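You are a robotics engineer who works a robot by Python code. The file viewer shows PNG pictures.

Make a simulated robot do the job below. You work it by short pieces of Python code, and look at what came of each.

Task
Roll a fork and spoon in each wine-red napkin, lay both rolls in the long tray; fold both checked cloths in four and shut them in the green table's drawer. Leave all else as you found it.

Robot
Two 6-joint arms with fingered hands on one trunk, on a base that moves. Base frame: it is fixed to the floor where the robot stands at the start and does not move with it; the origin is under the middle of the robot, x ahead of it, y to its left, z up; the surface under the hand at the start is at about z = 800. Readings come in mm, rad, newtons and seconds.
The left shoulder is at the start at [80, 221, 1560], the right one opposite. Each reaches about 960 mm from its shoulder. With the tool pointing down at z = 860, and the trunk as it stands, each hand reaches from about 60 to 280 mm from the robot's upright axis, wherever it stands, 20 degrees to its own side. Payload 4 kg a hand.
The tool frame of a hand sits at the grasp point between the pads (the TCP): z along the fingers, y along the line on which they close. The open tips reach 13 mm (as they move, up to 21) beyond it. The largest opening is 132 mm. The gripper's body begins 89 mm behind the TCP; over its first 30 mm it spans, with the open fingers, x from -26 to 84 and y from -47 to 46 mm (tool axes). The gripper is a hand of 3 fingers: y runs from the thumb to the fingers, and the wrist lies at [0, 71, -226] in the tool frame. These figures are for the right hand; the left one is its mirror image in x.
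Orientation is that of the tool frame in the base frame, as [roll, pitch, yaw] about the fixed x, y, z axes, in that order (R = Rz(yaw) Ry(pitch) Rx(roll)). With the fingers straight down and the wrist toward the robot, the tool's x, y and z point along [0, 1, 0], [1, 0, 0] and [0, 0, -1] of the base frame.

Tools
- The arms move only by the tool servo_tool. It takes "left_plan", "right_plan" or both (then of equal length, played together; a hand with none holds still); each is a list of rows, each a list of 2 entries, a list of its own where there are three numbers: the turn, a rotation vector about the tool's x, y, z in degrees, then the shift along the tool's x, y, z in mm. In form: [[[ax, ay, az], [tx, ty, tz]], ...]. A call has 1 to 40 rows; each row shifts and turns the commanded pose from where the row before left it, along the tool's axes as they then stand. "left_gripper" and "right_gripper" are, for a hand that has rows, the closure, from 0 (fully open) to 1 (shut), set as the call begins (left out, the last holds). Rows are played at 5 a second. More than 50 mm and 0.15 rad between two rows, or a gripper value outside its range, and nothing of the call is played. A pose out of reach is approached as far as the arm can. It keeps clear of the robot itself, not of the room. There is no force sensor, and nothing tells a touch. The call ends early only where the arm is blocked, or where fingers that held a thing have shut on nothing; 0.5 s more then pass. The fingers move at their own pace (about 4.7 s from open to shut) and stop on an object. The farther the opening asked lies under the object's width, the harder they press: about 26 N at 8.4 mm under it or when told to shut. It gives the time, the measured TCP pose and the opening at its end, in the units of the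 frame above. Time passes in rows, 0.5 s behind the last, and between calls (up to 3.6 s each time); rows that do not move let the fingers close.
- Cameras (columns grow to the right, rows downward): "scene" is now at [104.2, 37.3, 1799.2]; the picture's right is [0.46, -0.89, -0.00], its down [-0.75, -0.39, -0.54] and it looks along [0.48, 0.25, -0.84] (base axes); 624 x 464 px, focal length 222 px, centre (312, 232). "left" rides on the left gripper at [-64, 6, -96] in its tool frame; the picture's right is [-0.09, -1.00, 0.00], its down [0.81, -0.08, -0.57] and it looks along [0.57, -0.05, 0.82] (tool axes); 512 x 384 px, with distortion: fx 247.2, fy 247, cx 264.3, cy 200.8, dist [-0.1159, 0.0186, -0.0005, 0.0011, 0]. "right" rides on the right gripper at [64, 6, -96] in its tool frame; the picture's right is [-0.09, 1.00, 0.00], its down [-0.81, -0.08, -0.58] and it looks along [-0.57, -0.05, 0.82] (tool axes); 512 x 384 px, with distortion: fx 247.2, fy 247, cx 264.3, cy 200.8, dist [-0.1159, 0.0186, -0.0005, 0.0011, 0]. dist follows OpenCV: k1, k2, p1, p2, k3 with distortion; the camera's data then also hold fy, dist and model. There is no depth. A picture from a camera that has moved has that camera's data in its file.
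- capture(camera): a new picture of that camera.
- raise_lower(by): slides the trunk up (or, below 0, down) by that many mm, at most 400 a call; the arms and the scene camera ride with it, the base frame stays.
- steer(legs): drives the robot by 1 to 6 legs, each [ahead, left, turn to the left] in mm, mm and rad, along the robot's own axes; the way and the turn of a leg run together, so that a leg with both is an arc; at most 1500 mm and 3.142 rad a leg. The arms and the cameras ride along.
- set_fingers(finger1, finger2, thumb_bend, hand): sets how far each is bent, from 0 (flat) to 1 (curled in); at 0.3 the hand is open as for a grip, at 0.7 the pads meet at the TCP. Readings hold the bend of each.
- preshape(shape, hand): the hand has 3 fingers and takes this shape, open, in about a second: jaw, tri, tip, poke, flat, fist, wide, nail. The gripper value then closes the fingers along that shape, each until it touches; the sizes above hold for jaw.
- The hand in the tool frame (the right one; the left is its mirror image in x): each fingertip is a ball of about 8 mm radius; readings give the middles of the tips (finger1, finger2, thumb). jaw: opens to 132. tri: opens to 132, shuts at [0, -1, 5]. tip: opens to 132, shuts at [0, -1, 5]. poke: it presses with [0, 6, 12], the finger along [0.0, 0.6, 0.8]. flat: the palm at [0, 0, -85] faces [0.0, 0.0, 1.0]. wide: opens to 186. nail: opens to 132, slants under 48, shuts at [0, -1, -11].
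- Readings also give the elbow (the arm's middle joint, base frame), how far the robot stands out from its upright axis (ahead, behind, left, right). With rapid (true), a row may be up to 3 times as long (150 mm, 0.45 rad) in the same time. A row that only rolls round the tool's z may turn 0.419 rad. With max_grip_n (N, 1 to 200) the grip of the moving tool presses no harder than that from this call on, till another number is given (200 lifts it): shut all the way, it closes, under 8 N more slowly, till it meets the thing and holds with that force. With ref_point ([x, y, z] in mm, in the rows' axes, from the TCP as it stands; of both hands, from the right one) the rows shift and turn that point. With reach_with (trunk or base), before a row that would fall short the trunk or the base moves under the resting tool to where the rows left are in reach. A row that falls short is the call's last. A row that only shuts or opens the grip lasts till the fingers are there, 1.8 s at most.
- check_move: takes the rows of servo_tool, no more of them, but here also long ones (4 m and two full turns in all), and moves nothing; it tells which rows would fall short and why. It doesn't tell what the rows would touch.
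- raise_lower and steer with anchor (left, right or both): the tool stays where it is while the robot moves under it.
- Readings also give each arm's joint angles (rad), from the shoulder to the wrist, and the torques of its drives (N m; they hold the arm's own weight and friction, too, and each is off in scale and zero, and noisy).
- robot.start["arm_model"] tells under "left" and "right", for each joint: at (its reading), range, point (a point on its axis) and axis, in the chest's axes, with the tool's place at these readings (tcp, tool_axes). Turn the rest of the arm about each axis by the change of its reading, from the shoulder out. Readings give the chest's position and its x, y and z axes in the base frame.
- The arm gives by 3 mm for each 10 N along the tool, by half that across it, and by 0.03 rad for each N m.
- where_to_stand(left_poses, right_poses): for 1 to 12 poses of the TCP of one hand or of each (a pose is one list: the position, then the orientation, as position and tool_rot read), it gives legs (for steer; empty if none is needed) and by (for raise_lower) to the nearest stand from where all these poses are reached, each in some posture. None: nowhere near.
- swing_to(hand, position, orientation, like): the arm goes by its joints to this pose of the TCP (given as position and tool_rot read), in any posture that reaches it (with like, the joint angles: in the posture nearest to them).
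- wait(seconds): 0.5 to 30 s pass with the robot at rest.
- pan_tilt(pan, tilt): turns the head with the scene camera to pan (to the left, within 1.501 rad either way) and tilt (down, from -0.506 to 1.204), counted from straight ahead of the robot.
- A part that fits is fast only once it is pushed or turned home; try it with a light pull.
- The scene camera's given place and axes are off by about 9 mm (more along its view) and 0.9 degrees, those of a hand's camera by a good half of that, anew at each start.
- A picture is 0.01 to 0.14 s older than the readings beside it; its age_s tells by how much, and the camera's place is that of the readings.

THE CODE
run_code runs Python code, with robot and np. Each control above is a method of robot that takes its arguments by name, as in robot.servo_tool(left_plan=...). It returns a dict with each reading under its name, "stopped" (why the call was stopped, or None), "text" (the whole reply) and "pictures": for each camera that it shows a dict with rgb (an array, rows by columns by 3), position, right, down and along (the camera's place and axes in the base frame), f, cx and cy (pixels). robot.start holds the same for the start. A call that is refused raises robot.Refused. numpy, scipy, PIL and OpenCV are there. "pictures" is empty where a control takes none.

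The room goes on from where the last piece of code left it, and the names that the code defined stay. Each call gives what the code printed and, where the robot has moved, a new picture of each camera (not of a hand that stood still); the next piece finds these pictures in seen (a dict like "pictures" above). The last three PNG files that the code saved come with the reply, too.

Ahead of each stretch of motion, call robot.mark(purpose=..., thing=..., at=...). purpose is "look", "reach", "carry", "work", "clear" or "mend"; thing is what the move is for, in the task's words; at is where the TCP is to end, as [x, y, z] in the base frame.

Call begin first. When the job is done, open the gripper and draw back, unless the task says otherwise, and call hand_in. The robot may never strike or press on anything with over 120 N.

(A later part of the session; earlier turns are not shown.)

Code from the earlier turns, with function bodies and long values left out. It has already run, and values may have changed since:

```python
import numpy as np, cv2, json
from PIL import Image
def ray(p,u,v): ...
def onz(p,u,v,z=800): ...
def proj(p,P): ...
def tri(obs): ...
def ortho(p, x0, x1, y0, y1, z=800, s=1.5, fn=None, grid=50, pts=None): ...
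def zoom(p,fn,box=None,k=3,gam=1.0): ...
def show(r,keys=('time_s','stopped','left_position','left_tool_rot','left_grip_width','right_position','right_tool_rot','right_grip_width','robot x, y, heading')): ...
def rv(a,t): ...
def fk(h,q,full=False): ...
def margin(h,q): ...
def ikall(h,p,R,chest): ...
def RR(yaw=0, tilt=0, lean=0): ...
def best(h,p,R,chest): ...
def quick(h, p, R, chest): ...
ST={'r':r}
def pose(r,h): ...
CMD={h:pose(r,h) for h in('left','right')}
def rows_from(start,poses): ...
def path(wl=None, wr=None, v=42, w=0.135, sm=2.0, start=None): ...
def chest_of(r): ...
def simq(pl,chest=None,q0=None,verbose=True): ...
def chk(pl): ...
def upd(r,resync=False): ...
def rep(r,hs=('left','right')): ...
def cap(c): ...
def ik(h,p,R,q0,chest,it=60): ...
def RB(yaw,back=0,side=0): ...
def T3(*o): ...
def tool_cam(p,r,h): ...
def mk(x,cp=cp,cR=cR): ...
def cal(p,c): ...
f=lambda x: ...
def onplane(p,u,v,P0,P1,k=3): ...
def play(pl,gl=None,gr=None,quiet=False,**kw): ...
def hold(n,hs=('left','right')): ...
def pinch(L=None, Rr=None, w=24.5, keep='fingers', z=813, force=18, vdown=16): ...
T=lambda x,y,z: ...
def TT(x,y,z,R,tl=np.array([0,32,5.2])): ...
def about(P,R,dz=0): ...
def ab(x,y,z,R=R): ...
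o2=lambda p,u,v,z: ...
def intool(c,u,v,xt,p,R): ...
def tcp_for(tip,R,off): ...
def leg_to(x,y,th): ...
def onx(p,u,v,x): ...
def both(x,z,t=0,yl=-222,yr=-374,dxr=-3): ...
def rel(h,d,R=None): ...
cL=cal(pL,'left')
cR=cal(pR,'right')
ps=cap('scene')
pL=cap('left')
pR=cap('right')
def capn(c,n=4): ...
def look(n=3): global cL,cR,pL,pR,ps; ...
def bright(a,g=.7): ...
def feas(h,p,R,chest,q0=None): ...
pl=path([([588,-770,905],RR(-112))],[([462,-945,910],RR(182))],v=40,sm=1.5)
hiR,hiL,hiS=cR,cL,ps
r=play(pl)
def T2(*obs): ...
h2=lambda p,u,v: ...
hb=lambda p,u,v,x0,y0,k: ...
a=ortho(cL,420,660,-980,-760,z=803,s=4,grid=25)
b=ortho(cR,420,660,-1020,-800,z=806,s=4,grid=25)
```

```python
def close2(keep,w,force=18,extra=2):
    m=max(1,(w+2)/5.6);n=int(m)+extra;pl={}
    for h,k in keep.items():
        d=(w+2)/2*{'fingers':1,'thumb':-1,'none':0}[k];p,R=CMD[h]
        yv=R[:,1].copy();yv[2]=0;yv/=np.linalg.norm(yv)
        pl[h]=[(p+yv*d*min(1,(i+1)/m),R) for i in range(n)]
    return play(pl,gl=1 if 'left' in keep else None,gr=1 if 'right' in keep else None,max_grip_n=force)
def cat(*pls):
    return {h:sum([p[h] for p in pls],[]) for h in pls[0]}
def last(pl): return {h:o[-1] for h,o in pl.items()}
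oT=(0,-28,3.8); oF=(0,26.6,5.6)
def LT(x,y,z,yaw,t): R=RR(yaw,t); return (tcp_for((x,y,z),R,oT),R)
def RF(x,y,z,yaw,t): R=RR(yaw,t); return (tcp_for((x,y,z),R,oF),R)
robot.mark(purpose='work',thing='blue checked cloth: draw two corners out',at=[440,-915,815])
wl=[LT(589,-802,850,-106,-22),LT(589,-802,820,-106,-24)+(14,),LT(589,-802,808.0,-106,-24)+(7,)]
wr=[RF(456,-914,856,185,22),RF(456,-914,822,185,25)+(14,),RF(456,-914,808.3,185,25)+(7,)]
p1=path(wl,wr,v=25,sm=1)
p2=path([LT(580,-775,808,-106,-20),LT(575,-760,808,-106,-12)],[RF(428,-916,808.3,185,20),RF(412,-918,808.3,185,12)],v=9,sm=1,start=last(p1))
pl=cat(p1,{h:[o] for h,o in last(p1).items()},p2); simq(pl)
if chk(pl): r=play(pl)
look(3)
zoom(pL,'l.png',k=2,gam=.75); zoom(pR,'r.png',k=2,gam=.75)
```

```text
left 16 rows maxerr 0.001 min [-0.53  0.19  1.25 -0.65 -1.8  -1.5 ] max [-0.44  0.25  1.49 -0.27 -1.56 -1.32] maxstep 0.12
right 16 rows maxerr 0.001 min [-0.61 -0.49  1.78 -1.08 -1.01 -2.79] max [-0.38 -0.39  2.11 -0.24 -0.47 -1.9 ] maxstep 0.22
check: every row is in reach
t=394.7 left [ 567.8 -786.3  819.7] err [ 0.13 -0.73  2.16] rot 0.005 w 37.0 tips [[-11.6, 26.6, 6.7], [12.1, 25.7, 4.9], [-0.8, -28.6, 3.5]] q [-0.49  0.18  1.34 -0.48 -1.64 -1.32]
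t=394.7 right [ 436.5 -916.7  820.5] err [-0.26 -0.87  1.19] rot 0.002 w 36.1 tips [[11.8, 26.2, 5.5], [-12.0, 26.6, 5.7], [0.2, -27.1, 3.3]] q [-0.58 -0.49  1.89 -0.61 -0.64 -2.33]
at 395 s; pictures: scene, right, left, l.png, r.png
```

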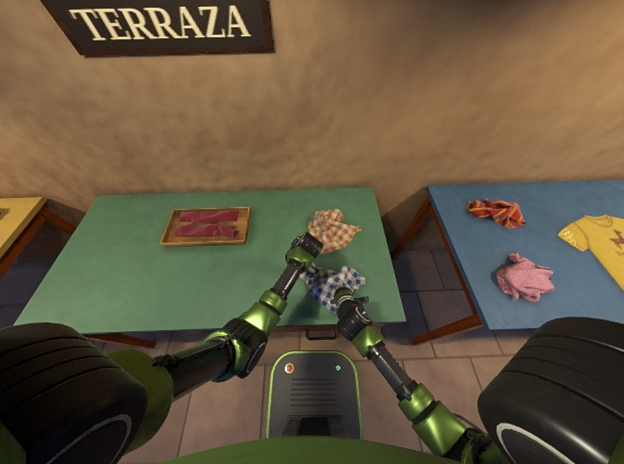

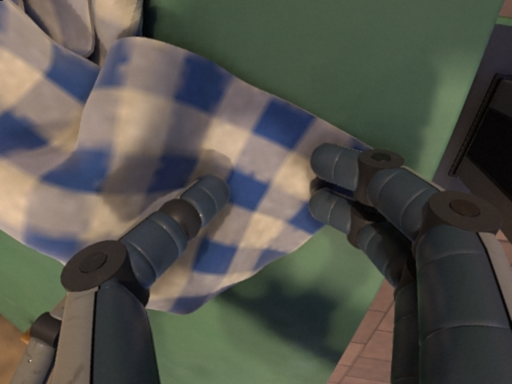

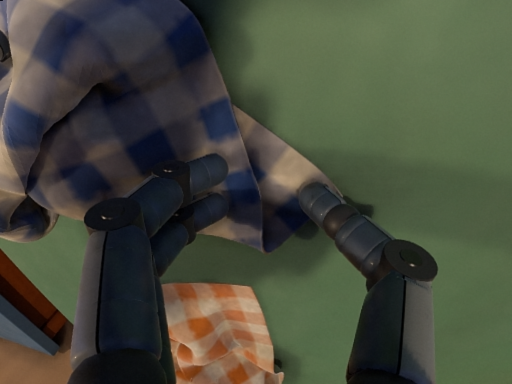

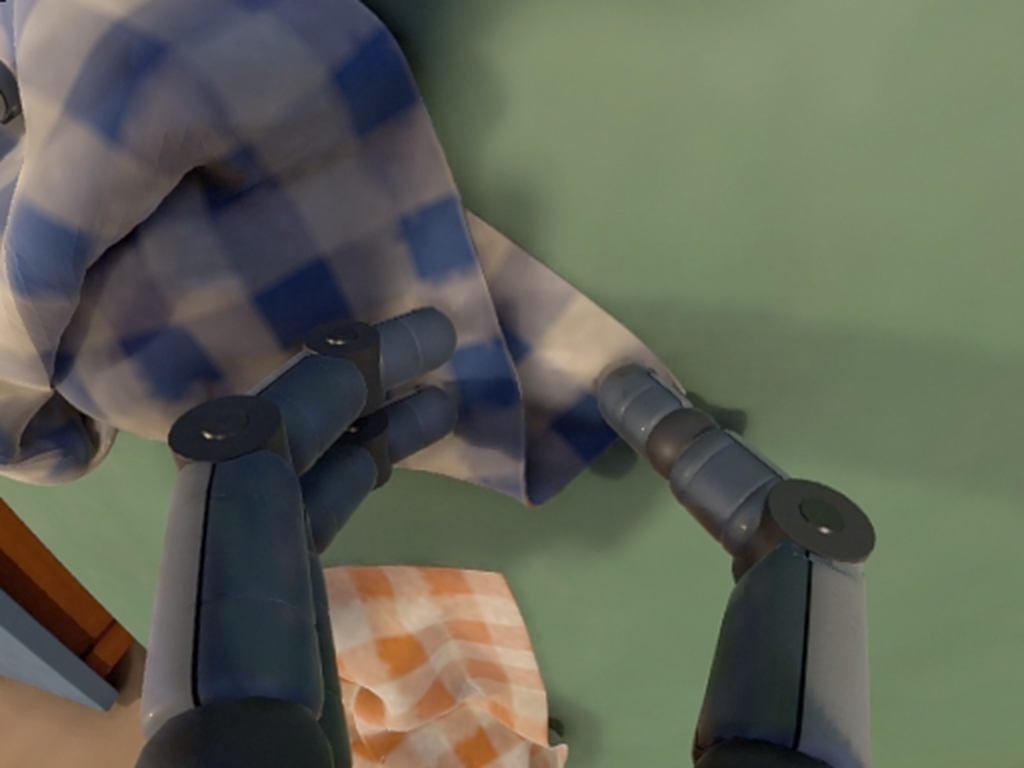

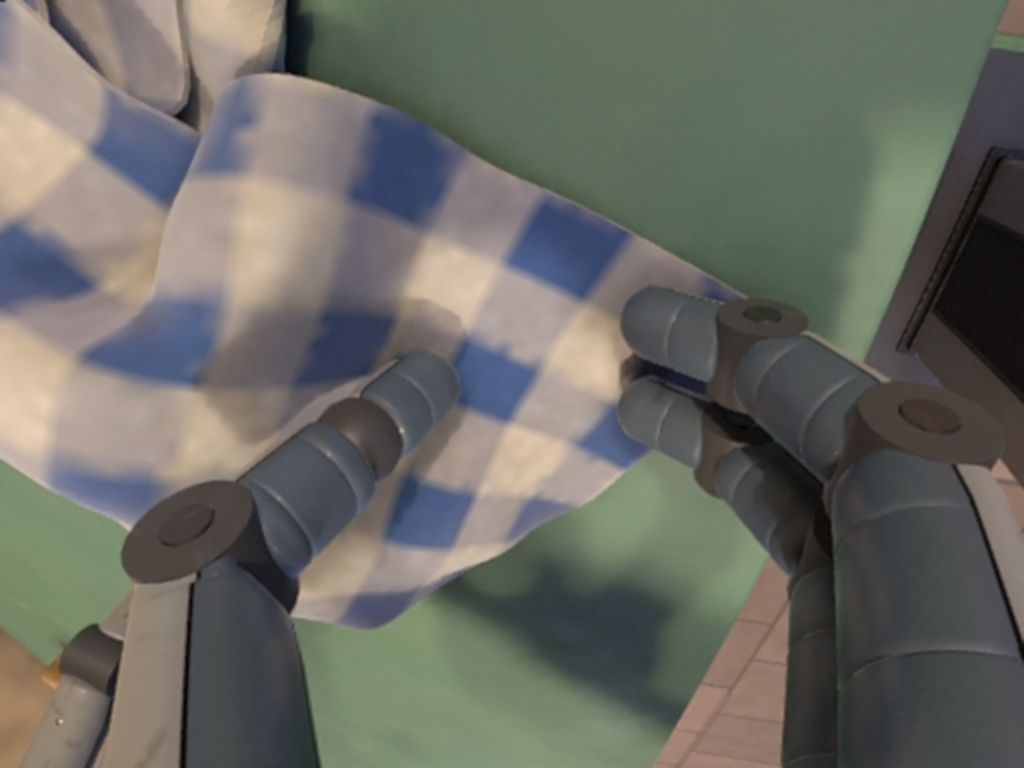

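```python
a=ortho(cL,470,660,-900,-720,z=803,s=4,grid=25); b=ortho(cR,360,550,-1020,-820,z=803,s=4,grid=25)
Image.fromarray(bright(np.hstack([a,b]))).save('o.png')
zoom(ps,'s.png',box=(285,235,385,325),k=9,gam=.8)
for h in CMD:
    p,R=pose(ST['r'],h); print(h,[(p+R@np.array(t)).round(1) for t in ST['r'][h+'_fingertips']])
```

```text
left [array([ 549.1, -809.4,  818.5]), array([ 572.2, -814.8,  820.2]), array([ 574.6, -759.9,  810.4])]
right [array([ 413.1, -930.6,  809.7]), array([ 410.7, -906.9,  809.4]), array([ 463.6, -914.5,  822.9])]
at 395 s; pictures: o.png, s.png
```

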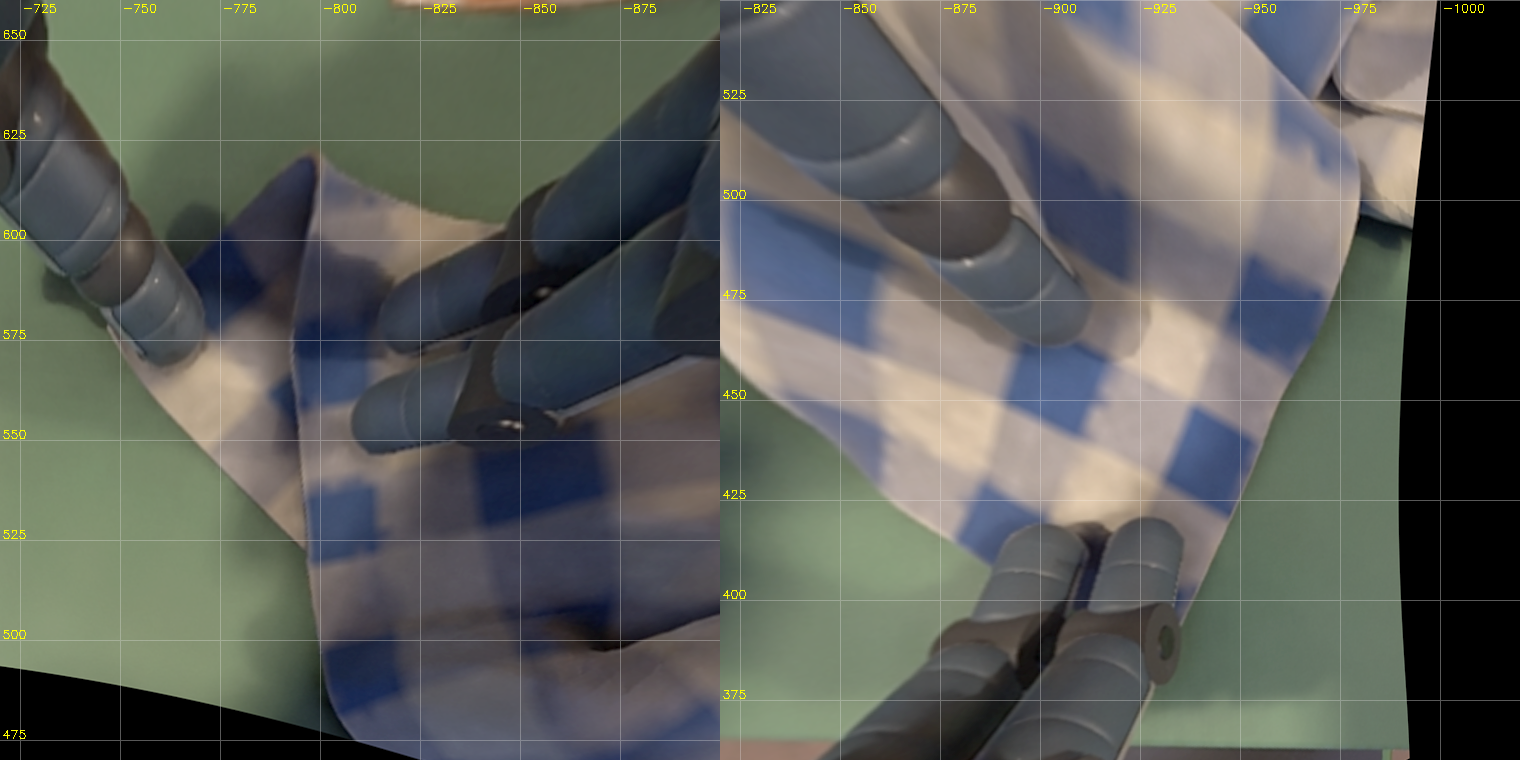

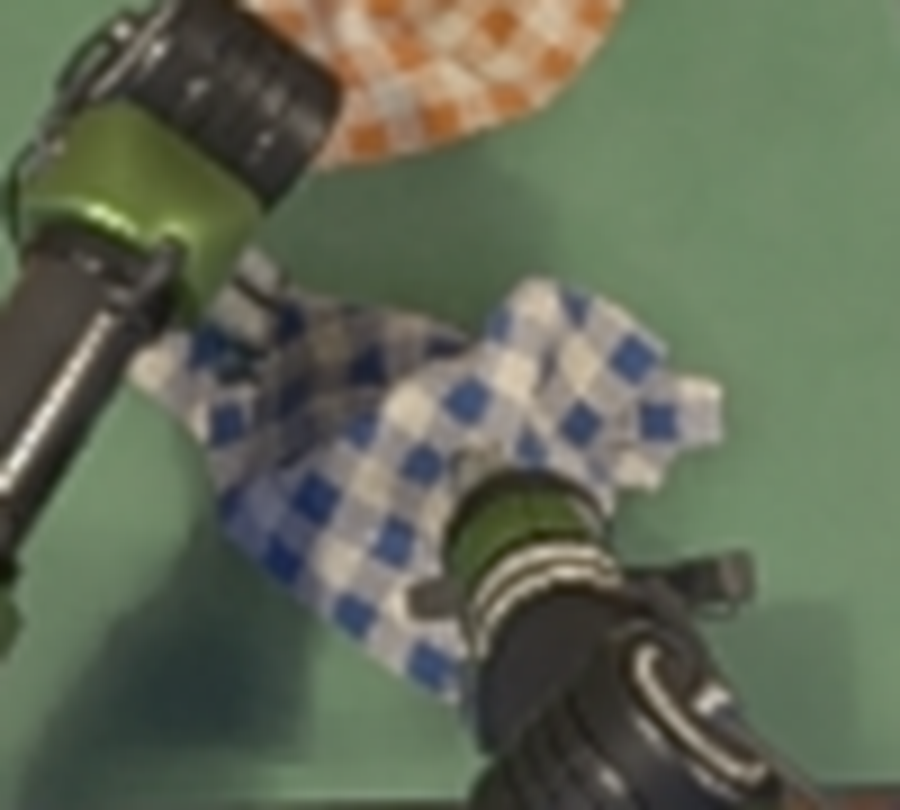

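```python
robot.mark(purpose='reach',thing='blue checked cloth: near corner',at=[425,-917,813])
r=play(path(None,[RF(411,-918,807.6,185,0)],v=8,w=.08,sm=1))
r=close2({'right':'fingers'},37)
look(2); zoom(pR,'r0.png',k=2,gam=.75)
robot.mark(purpose='work',thing='blue checked cloth: spread it',at=[440,-990,960])
pl=path(None,[([424,-920,850],RR(184),12),([436,-960,920],RR(172)),([445,-990,960],RR(165))],v=22); simq(pl)
if chk(pl): r=play(pl)
look(3)
zoom(pL,'l.png',k=2,gam=.7); zoom(pR,'r.png',k=2,gam=.75)
```

```text
t=396.1 right [ 438.2 -915.9  815.9] err [ 0.7  -0.22  2.7 ] rot 0.004 w 36.1 tips [[12.5, 27.8, 5.1], [-12.0, 26.6, 5.7], [0.2, -27.1, 3.3]] q [-0.5  -0.39  1.87 -0.32 -0.84 -2.64]
t=398.4 right [ 418.8 -917.5  816.5] err [ 0.73 -0.12  3.3 ] rot 0.006 w 0.0 tips [[12.4, 5.7, 5.3], [-11.9, 7.4, 5.7], [0.3, -8.4, 4.2]] q [-0.53 -0.43  1.9  -0.35 -0.83 -2.59]
right 12 rows maxerr 0.001 min [-0.52 -0.43  1.89 -0.34 -1.28 -2.65] max [-0.28 -0.4   2.29 -0.32 -0.84 -2.6 ] maxstep 0.06
check: every row is in reach
t=401.8 right [ 444.3 -990.3  960.5] err [-0.7 -0.3  0.5] rot 0.002 w 0.0 tips [[12.2, 5.6, 4.7], [-11.9, 7.4, 5.7], [0.2, -6.5, 5.0]] q [-0.28 -0.41  2.31 -0.33 -1.27 -2.65]
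at 402 s; pictures: scene, right, r0.png, l.png, r.png
```

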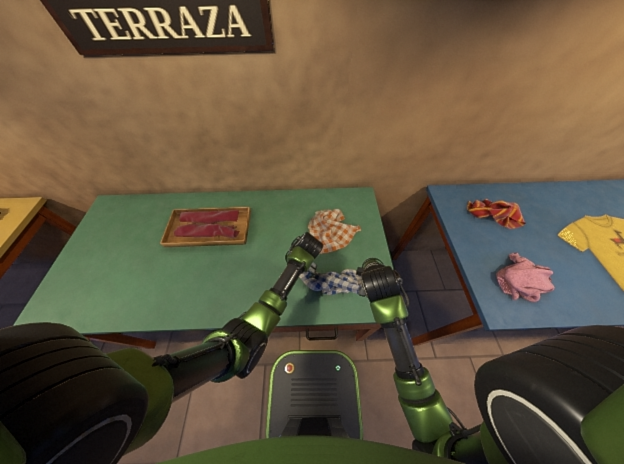

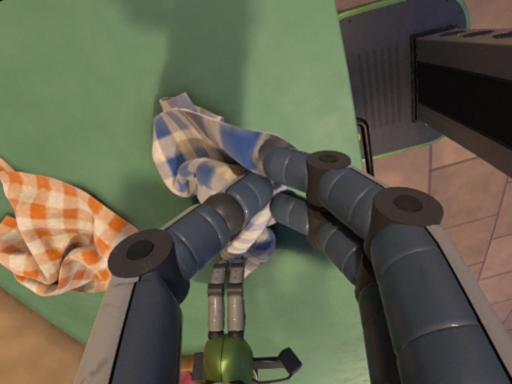

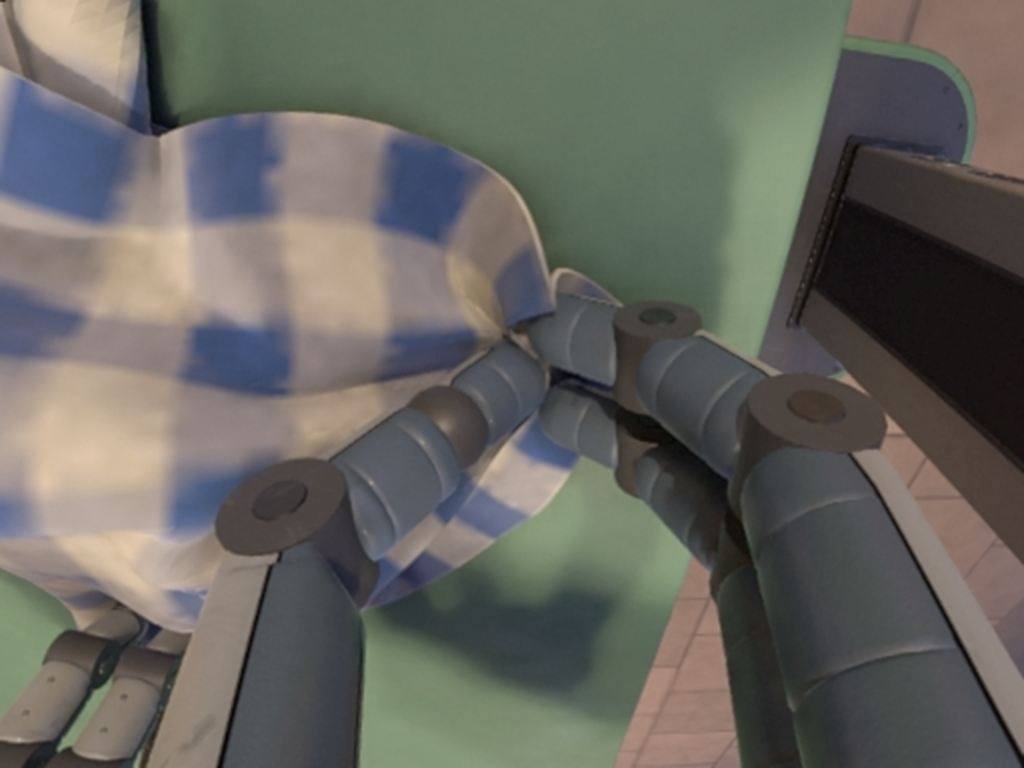

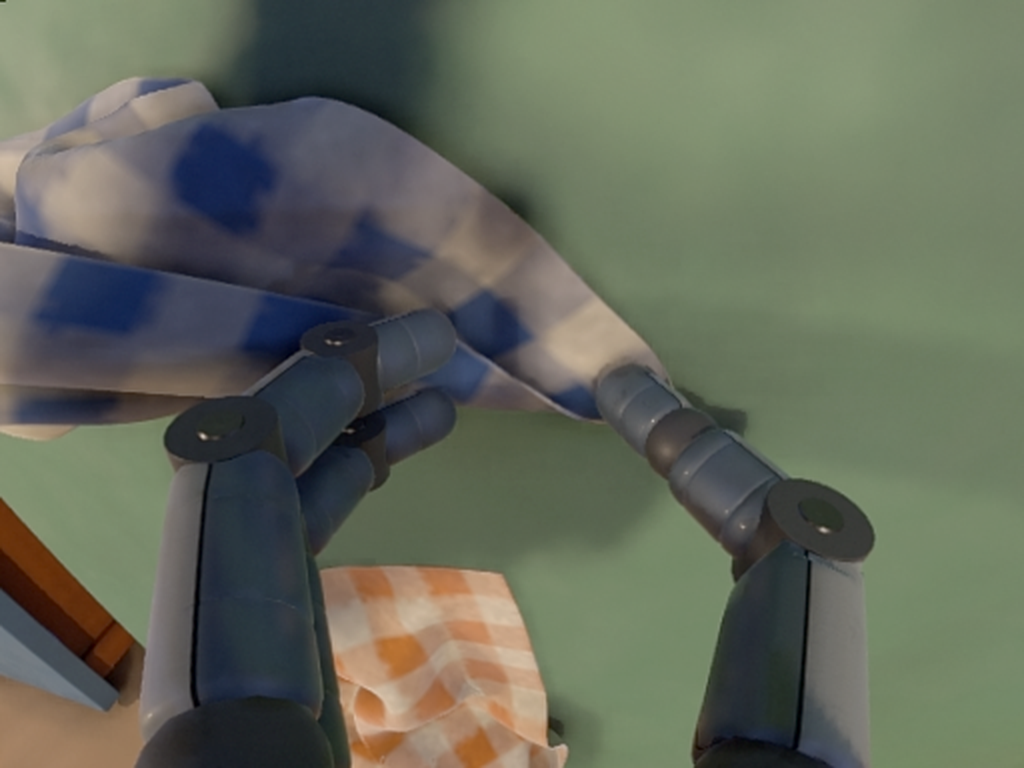

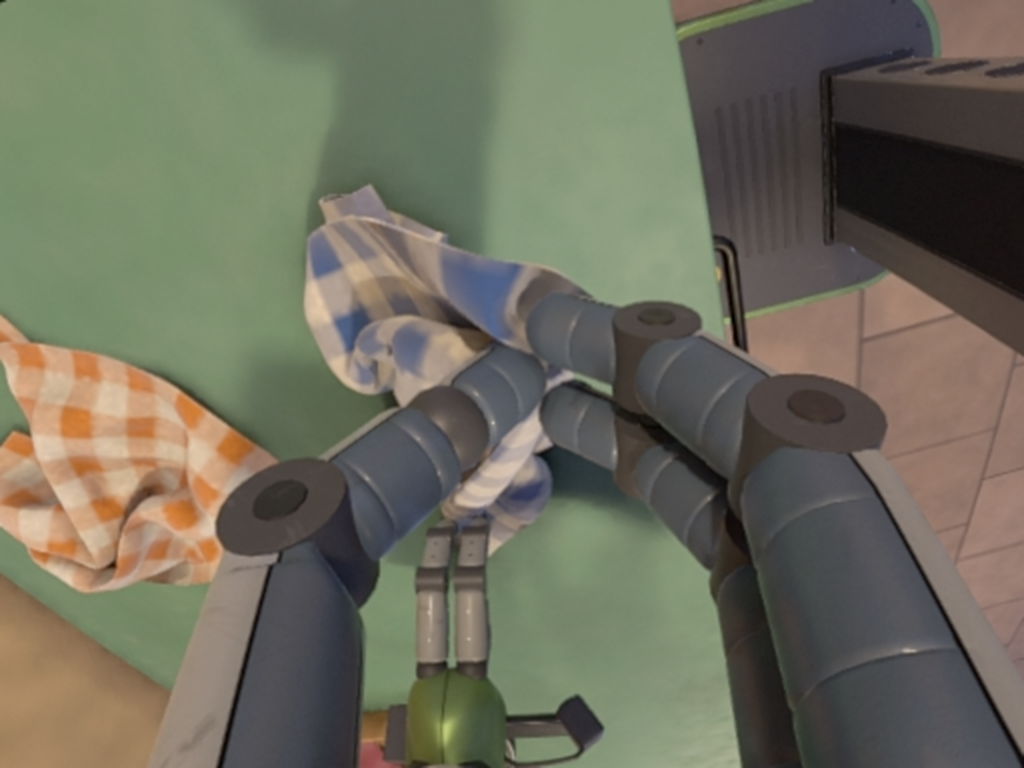

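```python
robot.mark(purpose='reach',thing='blue checked cloth: far corner',at=[562,-805,813])
r=play(path([LT(575,-760,808.2,-110,0)],[([450,-978,950],RR(165))],v=8,w=.08,sm=1))
r=close2({'left':'fingers'},37)
look(3)
zoom(pL,'l.png',k=2,gam=.7)
```

```text
t=403.6 left [ 565.6 -787.5  814.9] err [ 0.18 -1.19  2.9 ] rot 0.008 w 37.4 tips [[-12.5, 26.4, 4.6], [11.5, 26.3, 4.7], [-0.8, -28.6, 3.5]] q [-0.6   0.21  1.26 -0.66 -1.68 -1.28]
t=403.6 right [ 449.6 -978.7  950.9] err [-0.4 -0.7  0.9] rot 0.001 w 0.0 tips [[12.2, 5.6, 4.7], [-11.9, 7.4, 5.7], [0.2, -6.5, 5.0]] q [-0.32 -0.39  2.26 -0.35 -1.27 -2.6 ]
t=405.8 left [ 558.6 -806.2  816.4] err [-0.15 -1.56  4.4 ] rot 0.006 w 0.0 tips [[-11.7, 5.0, 7.1], [11.9, 5.9, 5.7], [-0.5, -11.9, 6.3]] q [-0.64  0.23  1.24 -0.66 -1.7  -1.24]
at 406 s; pictures: scene, right, left, l.png
```

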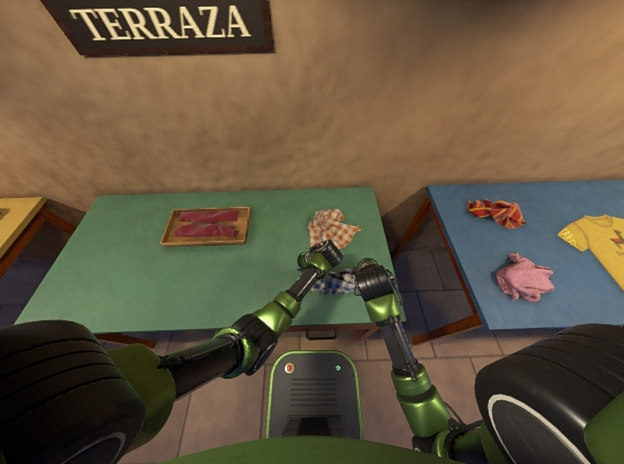

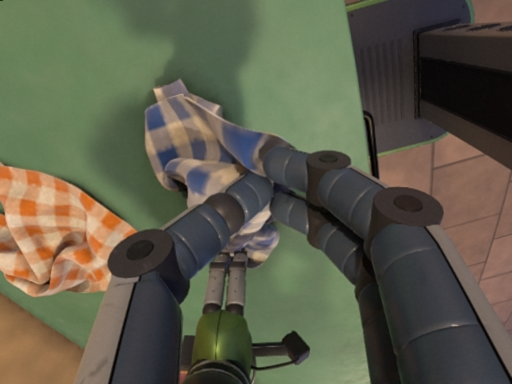

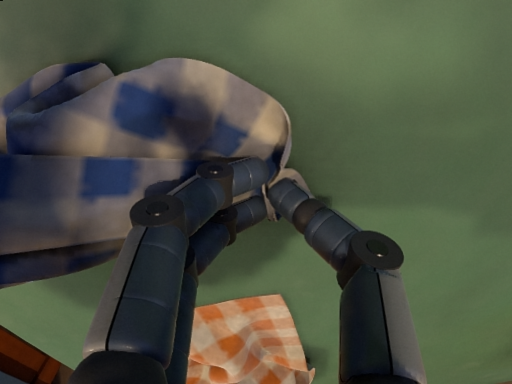

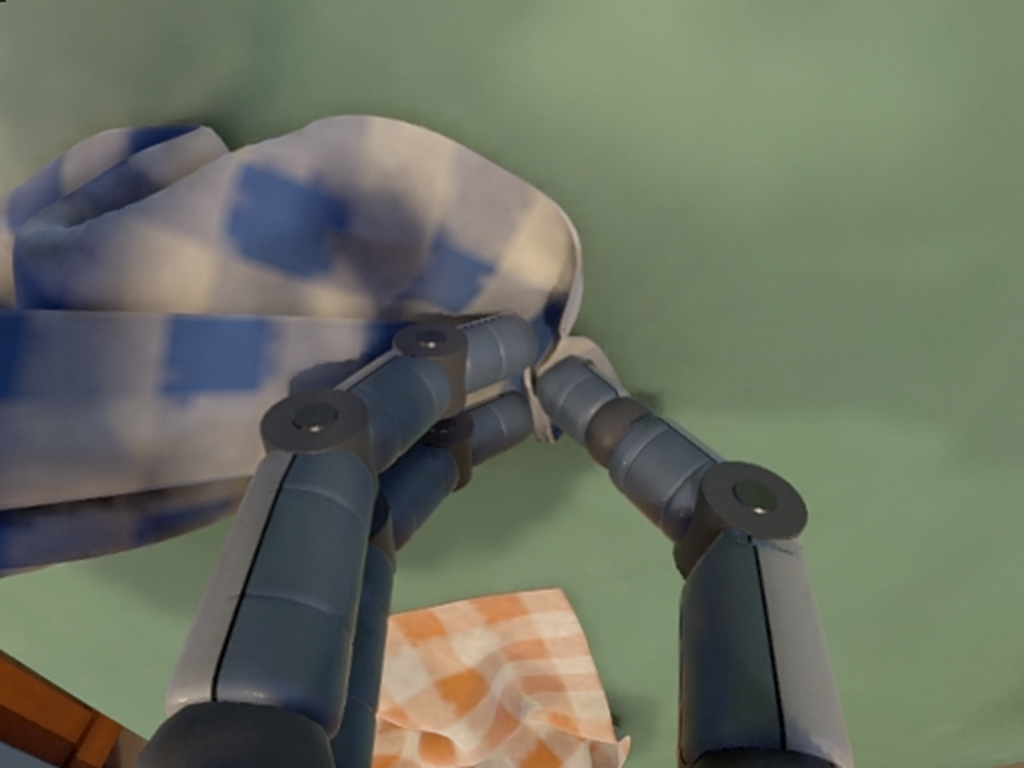

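```python
def pair(cx,cy,z,ang,d,RL,RRr,dz=0):
    u=np.array([np.cos(np.radians(ang)),np.sin(np.radians(ang)),0])
    c=np.array([cx,cy,z]); return (c+u*d/2+[0,0,dz/2],RL),(c-u*d/2-[0,0,dz/2],RRr)
W=[(([562,-795,860],RR(-114)),([450,-985,965],RR(163))),
   pair(520,-875,1010,52,240,RB(-130,6),RB(158,6),-40),
   pair(540,-830,1110,35,248,RB(-150,10),RB(150,18)),
   pair(560,-720,1175,0,250,RB(-170,10),RB(140,30))]
pl=path([w[0] for w in W],[w[1] for w in W],v=32); simq(pl); ok=chk(pl)
print([round(np.linalg.norm(a[0]-b[0])) for a,b in zip(pl['left'],pl['right'])])
```

```text
left 18 rows maxerr 0.000 min [-0.63  0.17  1.24 -0.77 -1.76 -2.79] max [-0.31  0.41  2.04 -0.37 -1.64 -1.27] maxstep 0.12
right 18 rows maxerr 0.001 min [-1.28 -0.38  2.2  -1.37 -1.98 -2.6 ] max [-0.31  0.21  2.55 -0.36 -1.28 -1.98] maxstep 0.10
check: right hand would fall short: row 16, 17 (row 16: the arm would meet the other arm; short by 21.0 mm and 0.035 rad; another posture of the arm reaches the last pose; with reach_with the robot looks for a place from which the rows are in reach)
left fingertips at the last pose, as now bent (base frame): [[677.0, -709.0, 1169.0], [683.0, -733.0, 1170.0], [696.0, -718.0, 1174.0]]
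right fingertips at the last pose, as now bent (base frame): [[426.0, -726.0, 1165.0], [440.0, -707.0, 1171.0], [442.0, -725.0, 1174.0]]
[246, 244, 243, 241, 241, 242, 242, 242, 242, 244, 245, 242, 238, 237, 239, 243, 248, 250]
at 406 s; pictures: scene
```

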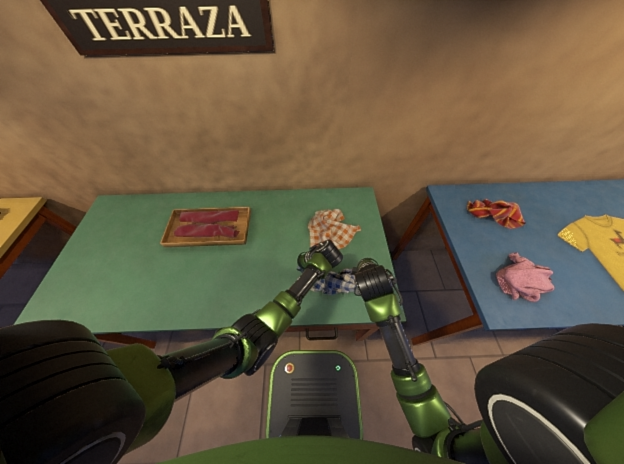

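```python
def chkw(wl,wr):
    kw={}
    for h,w in(('left',wl),('right',wr)):
        if w: kw[h+'_plan']=rows_from(CMD[h],[(np.array(a[0],float),a[1]) for a in w])
    t=robot.check_move(**kw)['text']; return 'OK' if 'every row is in reach' in t else ' | '.join(l[:150] for l in t.split('\n') if 'short' in l)
print(RB(180,0,15)[:,2],RB(180,15,0)[:,2])
by=-800
for yawR,sideR,sideL in((140,0,0),(165,0,0),(140,-15,15),(140,15,-15),(120,-20,15),(160,-12,12)):
  for dy0,dy1 in((95,-95),(0,-185)):
    W=[pair(520,-875,1010,52,240,RB(-130,6),RB(158,6),-40),pair(545,-830,1110,35,248,RB(-150,10),RB(150,18)),
       pair(570,by+dy0,1175,0,260,RB(-165,10,sideL),RB(yawR,25,sideR)),pair(570,by+dy1,990,0,260,RB(-165,0,sideL),RB(yawR,10,sideR)),pair(570,by+dy0,820,0,260,RB(-165,0,sideL/2),RB(yawR,0,sideR/2))]
    print(yawR,sideR,sideL,dy0,chkw([w[0] for w in W],[w[1] for w in W]))
```

```text
[ 0.   -0.26 -0.97] [ 0.26  0.   -0.97]
140 0 0 95 left hand would fall short: row 4 (row 4: the arm would meet the other arm; short by 244.0 mm and 0.157 rad; another posture of the arm reaches the la | right hand would fall short: row 2, 3, 4, 5 (row 2: joint 3 at its end (1 is at the shoulder); short by 12.0 mm and 0.035 rad; no clear posture reache
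140 0 0 0 right hand would fall short: row 2, 3, 5 (row 2: joint 3 at its end (1 is at the shoulder); short by 12.0 mm and 0.035 rad; the last pose is in reach 
165 0 0 95 left hand would fall short: row 4 (row 4: the arm would meet the other arm; short by 243.0 mm and 0.157 rad; another posture of the arm reaches the la | right hand would fall short: row 2, 3, 4, 5 (row 2: joint 3 at its end (1 is at the shoulder); short by 12.0 mm and 0.035 rad; the last pose is in rea
165 0 0 0 right hand would fall short: row 2 (row 2: joint 3 at its end (1 is at the shoulder); short by 12.0 mm and 0.035 rad; the last pose is in reach with t
140 -15 15 95 right hand would fall short: row 2, 3, 5 (row 2: joint 3 at its end (1 is at the shoulder); short by 12.0 mm and 0.035 rad; the last pose is in reach 
140 -15 15 0 left hand would fall short: row 4 (row 4: the arm would meet the other arm; short by 135.0 mm and 0.087 rad; another posture of the arm reaches the la | right hand would fall short: row 2, 3, 4 (row 2: joint 3 at its end (1 is at the shoulder); short by 12.0 mm and 0.035 rad; the last pose is in reach 
140 15 -15 95 left hand would fall short: row 4 (row 4: the arm would meet the other arm; short by 254.0 mm and 0.157 rad; another posture of the arm reaches the la | right hand would fall short: row 2, 3, 4 (row 2: joint 3 at its end (1 is at the shoulder); short by 12.0 mm and 0.035 rad; no clear posture reaches t
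140 15 -15 0 left hand would fall short: row 3, 5 (row 3: the arm would meet the other arm; short by 22.0 mm and 0.087 rad; another posture of the arm reaches the  | right hand would fall short: row 2, 3 (row 2: joint 3 at its end (1 is at the shoulder); short by 12.0 mm and 0.035 rad; the last pose is in reach wit
120 -20 15 95 right hand would fall short: row 2, 3, 4, 5 (row 2: joint 3 at its end (1 is at the shoulder); short by 12.0 mm and 0.035 rad; no clear posture reache
120 -20 15 0 right hand would fall short: row 2, 3, 4 (row 2: joint 3 at its end (1 is at the shoulder); short by 12.0 mm and 0.035 rad; the last pose is in reach 
160 -12 12 95 right hand would fall short: row 2, 3, 5 (row 2: joint 3 at its end (1 is at the shoulder); short by 12.0 mm and 0.035 rad; the last pose is in reach 
160 -12 12 0 right hand would fall short: row 2, 3, 4 (row 2: joint 3 at its end (1 is at the shoulder); short by 12.0 mm and 0.035 rad; the last pose is in reach
at 406 s; pictures: scene
```

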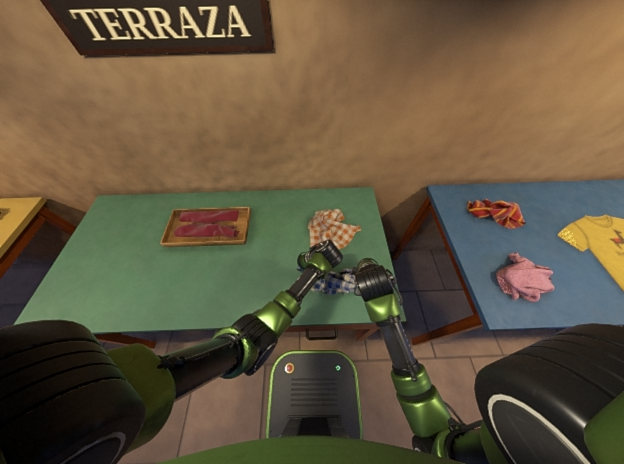

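```python
W=[(([562,-795,860],RR(-114)),([452,-985,965],RR(163))),
   pair(550,-870,1010,54,240,RB(-130,6),RB(160,4),-40),
   pair(590,-835,1110,50,248,RB(-150,10),RB(155,12)),
   pair(605,-820,1190,48,250,RB(-165,12),RB(150,20))]
pl=path([w[0] for w in W],[w[1] for w in W],v=30); simq(pl)
print([round(np.linalg.norm(a[0]-b[0])) for a,b in zip(pl['left'],pl['right'])])
robot.mark(purpose='work',thing='blue checked cloth: lift it to hang free',at=[689,-727,1190])
if chk(pl): r=play(pl)
look(3)
zoom(pL,'l.png',k=2,gam=.7); zoom(pR,'r.png',k=2,gam=.7); zoom(ps,'s.png',box=(220,170,420,330),k=5,gam=.8)
```

```text
left 16 rows maxerr 0.001 min [-0.63  0.19  1.24 -0.75 -1.74 -2.72] max [-0.34  0.44  2.04 -0.46 -1.64 -1.27] maxstep 0.12
right 16 rows maxerr 0.001 min [-0.61 -0.37  2.25 -0.79 -1.79 -2.6 ] max [-0.31  0.09  2.53 -0.36 -1.28 -2.49] maxstep 0.06
[246, 244, 242, 241, 241, 241, 242, 243, 244, 245, 246, 247, 249, 249, 250, 250]
check: every row is in reach
t=410.0 left [ 688.5 -727.2 1191.9] err [-0.14 -0.09  1.9 ] rot 0.004 w 0.0 tips [[-11.9, 4.1, 4.9], [11.2, 3.1, 5.6], [-0.1, -9.5, 3.9]] q [-0.35  0.43  2.07 -0.47 -1.68 -2.72]
t=410.0 right [ 521.1 -913.2 1191.4] err [-0.26 -0.31  1.4 ] rot 0.004 w 0.0 tips [[12.1, 5.3, 4.6], [-12.2, 5.5, 5.5], [0.2, -6.5, 5.0]] q [-0.62  0.09  2.55 -0.8  -1.8  -2.52]
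at 411 s; pictures: scene, right, left, l.png, r.png, s.png
```

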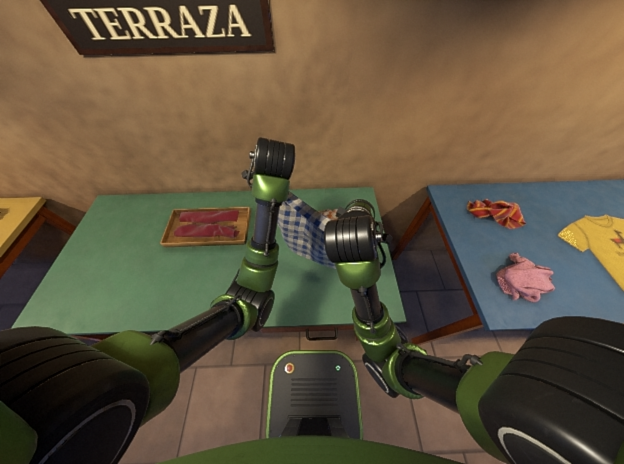

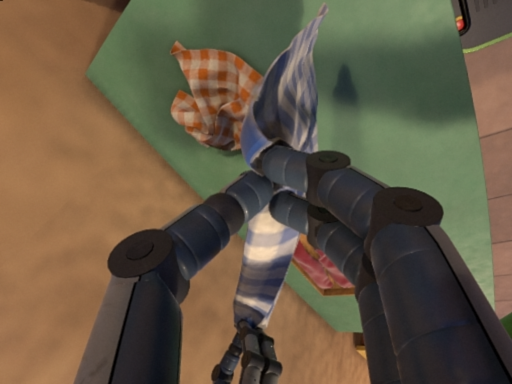

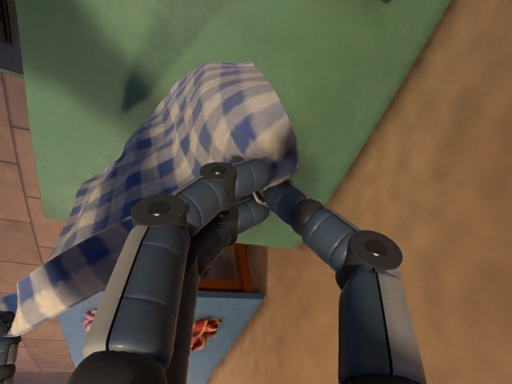

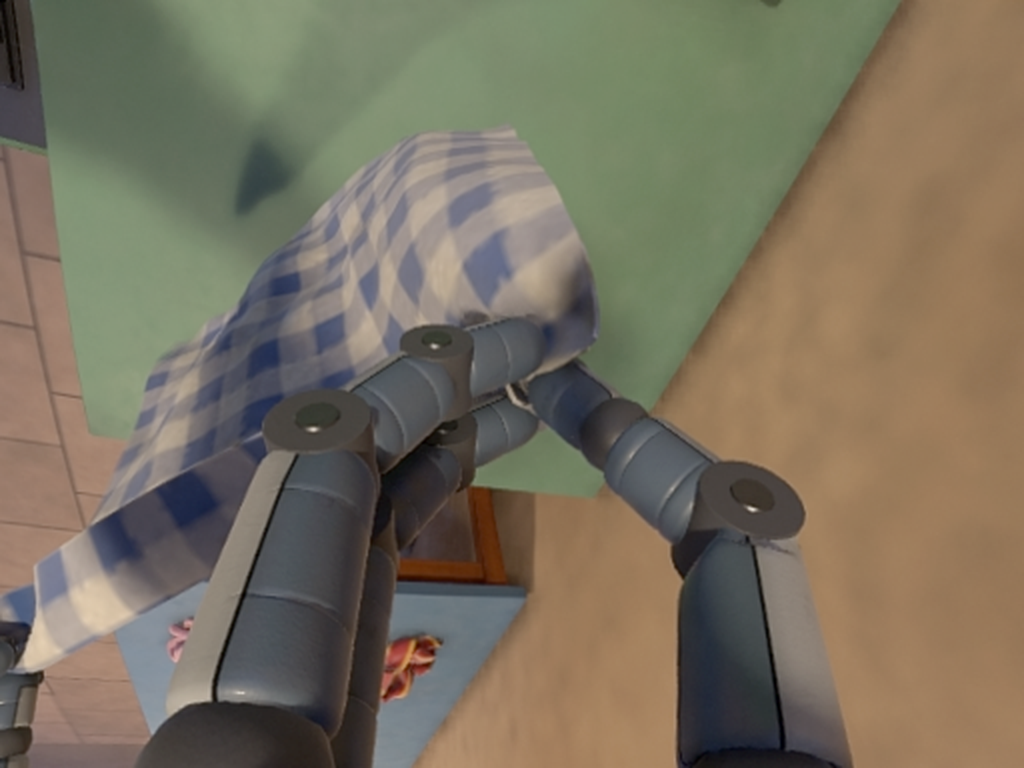

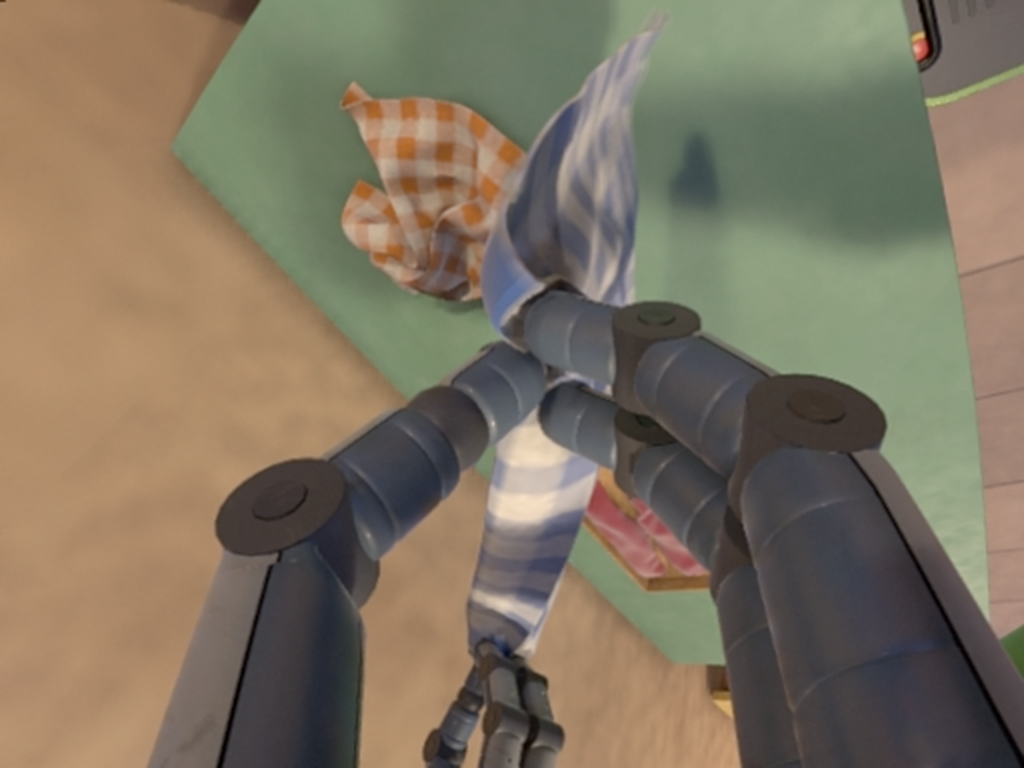

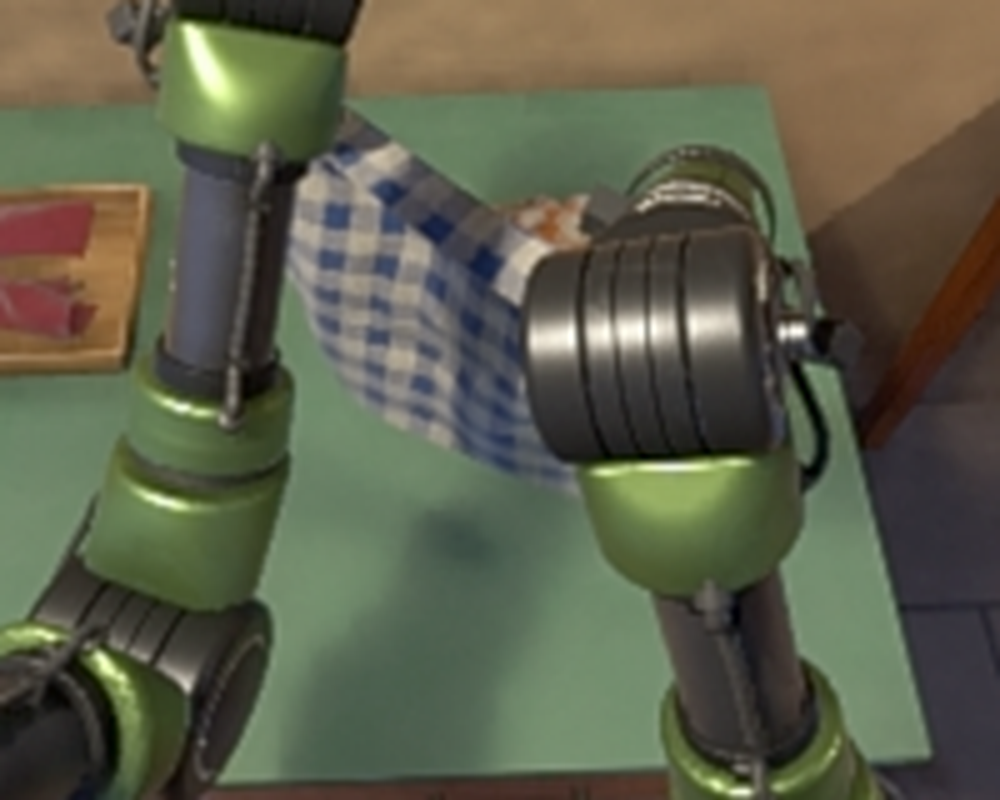

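```python
print(T2(h2(cR,667,12),h2(cL,160,356)))
for z in (820,850,880,910): print(z,o2(cR,667,12,z).round(),o2(cL,160,356,z).round(),o2(cL,513,126,z).round(), onz(ps,220+345/5,170+385/5,z).round())
zoom(pL,'l.png',box=(0,40,320,350),k=4,gam=.7)
def torel(p,b):
    c,s=np.cos(b[2]),np.sin(b[2]);d=np.array(p[:2])-b[:2];return np.array([c*d[0]+s*d[1],-s*d[0]+c*d[1]])
def toworld(q,b):
    c,s=np.cos(b[2]),np.sin(b[2]);return np.array([b[0]+c*q[0]-s*q[1],b[1]+s*q[0]+c*q[1]])
b0=np.array(ST['r']['robot x, y, heading']);b1=np.array([190,-330,np.radians(-50)])
for h in CMD: print(h,torel(CMD[h][0],b0).round(),toworld(torel(CMD[h][0],b0),b1).round())
ch=(b1[0],b1[1],1472,b1[2])
for nm,h,p,R in(('pinchL','left',(715,-745,813),RR(135)),('pinchL2','left',(715,-745,813),RR(125)),('pinchR','right',(410,-745,813),RR(65)),('pinchR45','right',(410,-745,813),RR(45)),
   ('endL','left',(690,-440,820),RR(145)),('endR','right',(440,-440,820),RR(100)),('midL','left',(720,-590,990),RR(135)),('midR','right',(410,-590,990),RR(65)),('hiL','left',(720,-770,1170),RR(135)),('hiR','right',(410,-770,1170),RR(65))):
    print(nm,*feas(h,p,R,ch))
```

```text
(array([ 495.3, -945.2,  911.3]), [2.6, 2.6])
820 [ 508. -942.  820.] [  456. -1012.   820.] [ 744. -705.  820.] [ 691. -720.  820.]
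850 [ 504. -943.  850.] [ 468. -990.  850.] [ 738. -702.  850.] [ 674. -723.  850.]
880 [ 501. -945.  880.] [ 481. -967.  880.] [ 732. -699.  880.] [ 657. -725.  880.]
910 [ 498. -947.  910.] [ 493. -945.  910.] [ 725. -696.  910.] [ 641. -728.  910.]
left [598. 100.] [ 651. -723.]
right [438. -92.] [ 401. -724.]
pinchL [-0.18  0.43  0.92 -0.26 -0.69 -2.73] 0.0
pinchL2 [-0.15  0.42  0.94 -0.07 -0.67 -3.  ] 0.037
pinchR [-0.49  0.06  1.43 -0.7  -1.55 -1.49] 0.0
pinchR45 [-0.48  0.13  1.35 -0.65 -1.75 -1.21] 0.001
endL [ 0.26 -0.28  1.8  -0.02 -0.82 -3.  ] 0.137
endR [-1.29  0.04  1.48 -0.68 -1.69 -1.35] 0.0
midL [ 0.03  0.08  1.93 -0.04 -1.32 -3.  ] 0.091
midR [-0.89  0.02  2.01 -0.79 -2.01 -1.55] 0.24
hiL [-0.19  0.66  1.63 -0.18 -1.61 -2.93] 0.0
hiR [-0.44  0.39  2.12 -0.96 -2.01 -2.3 ] 0.291
at 411 s; pictures: l.png
```

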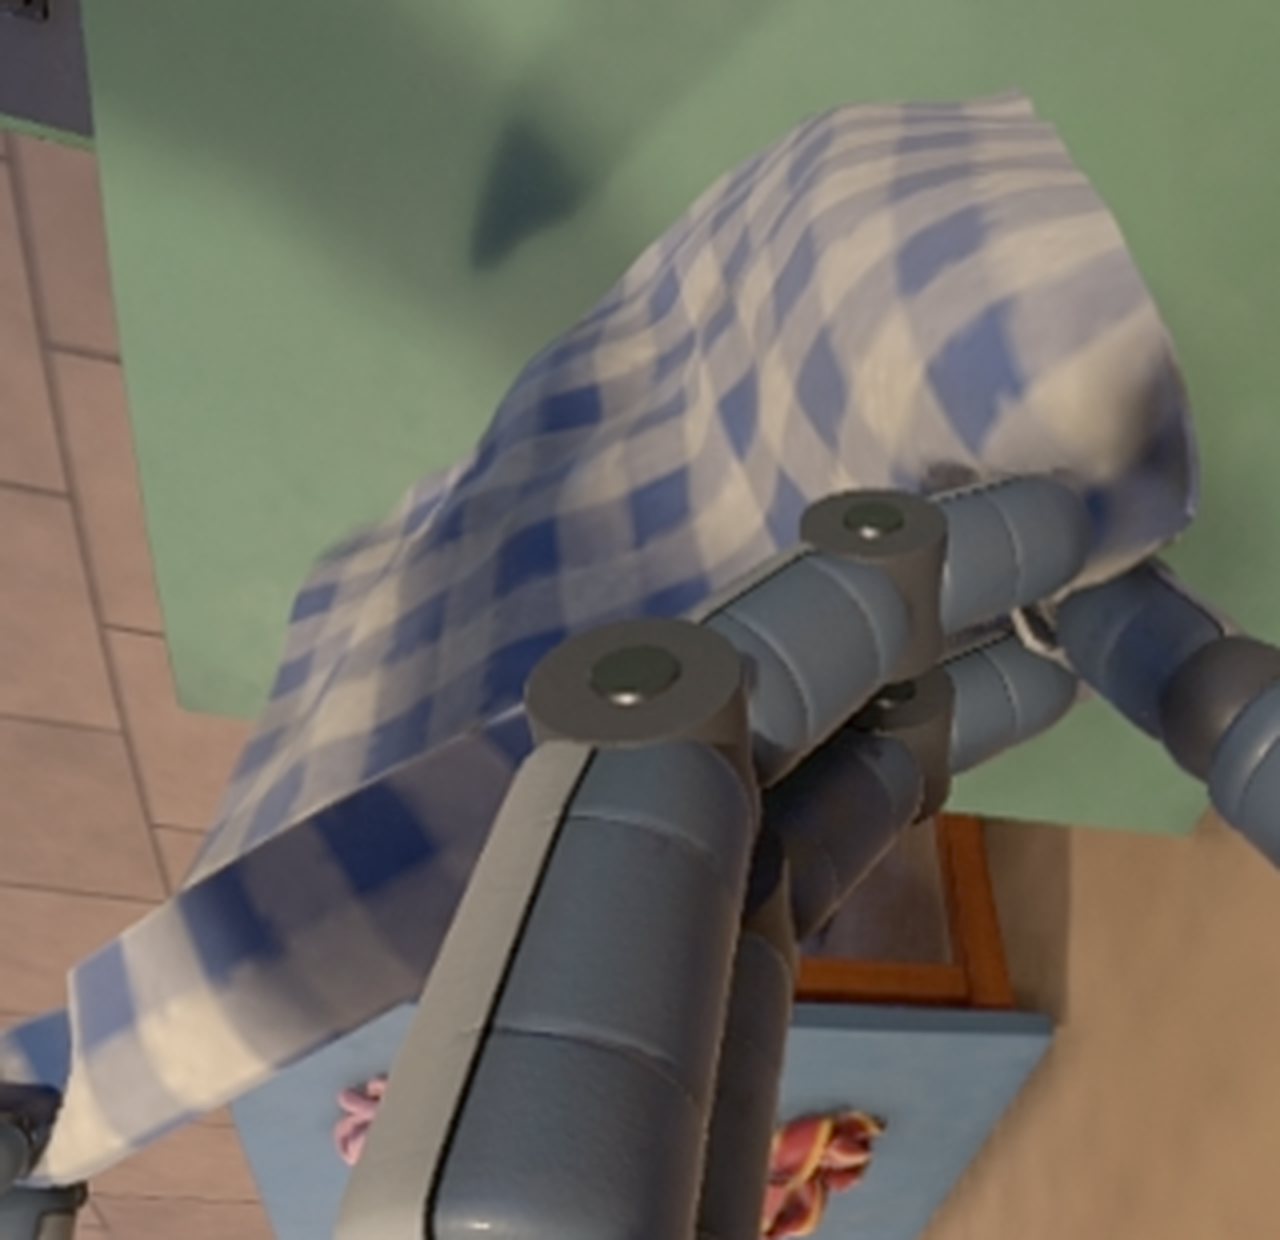

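```python
def leg_arc(x,y,th):
    a,l,t=leg_to(x,y,th)
    if abs(t)>1e-3:
        V=np.array([[np.sin(t),-(1-np.cos(t))],[1-np.cos(t),np.sin(t)]])/t; a,l=np.linalg.solve(V,[a,l])
    return [round(float(a),1),round(float(l),1),round(float(t),4)]
b1=np.array([178,-250,np.radians(-50)]); ch=(b1[0],b1[1],1472,b1[2])
def RW(yawrel,back=0,side=0,th=None):
    th=ST['r']['robot x, y, heading'][2] if th is None else th
    return rv([0,0,1],th)@RB(yawrel,back,side)
for y,z,bl,br in((-560,1090,6,18),(-780,945,4,6),(-645,822,0,0)):
    print(y,z,'L',*feas('left',(688,y,z),RW(-163,bl,0,b1[2]),ch),'R',*feas('right',(438,y,z),RW(152,br,0,b1[2]),ch))
lg=leg_arc(*b1); print(lg)
robot.mark(purpose='carry',thing='blue checked cloth: to the free part of the table',at=[640,-640,1190])
r=upd(robot.steer(legs=[lg]),True); show(r)
look(2); zoom(ps,'s.png',k=2); zoom(pL,'l.png',k=2,gam=.7); zoom(pR,'r.png',k=2,gam=.7)
```

```text
-560 1090 L [-0.12  0.21  2.06 -0.27 -1.52 -2.81] 0.0 R [-0.91 -0.01  2.26 -0.94 -1.74 -2.12] 0.001
-780 945 L [-0.32  0.67  0.89 -0.49 -0.96 -2.36] 0.0 R [-0.27  0.13  1.71 -0.51 -1.24 -2.35] 0.0
-645 822 L [-0.21  0.35  1.07 -0.43 -0.84 -2.44] 0.0 R [-0.54  0.02  1.51 -0.63 -1.2  -1.98] 0.0
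[-167.5, 553.1, -0.8337]
{'time_s': 414.1, 'stopped': None, 'left_position': [621.7, -676.8, 1191.1], 'left_tool_rot': [-2.935, -0.051, -2.219], 'left_grip_width': 0.0, 'right_position': [372.3, -660.0, 1190.2], 'right_tool_rot': [-2.839, 0.17, -2.97], 'right_grip_width': 0.0, 'robot x, y, heading': [193.7, -247.3, -0.952]}
at 415 s; pictures: scene, right, left, s.png, l.png, r.png
```

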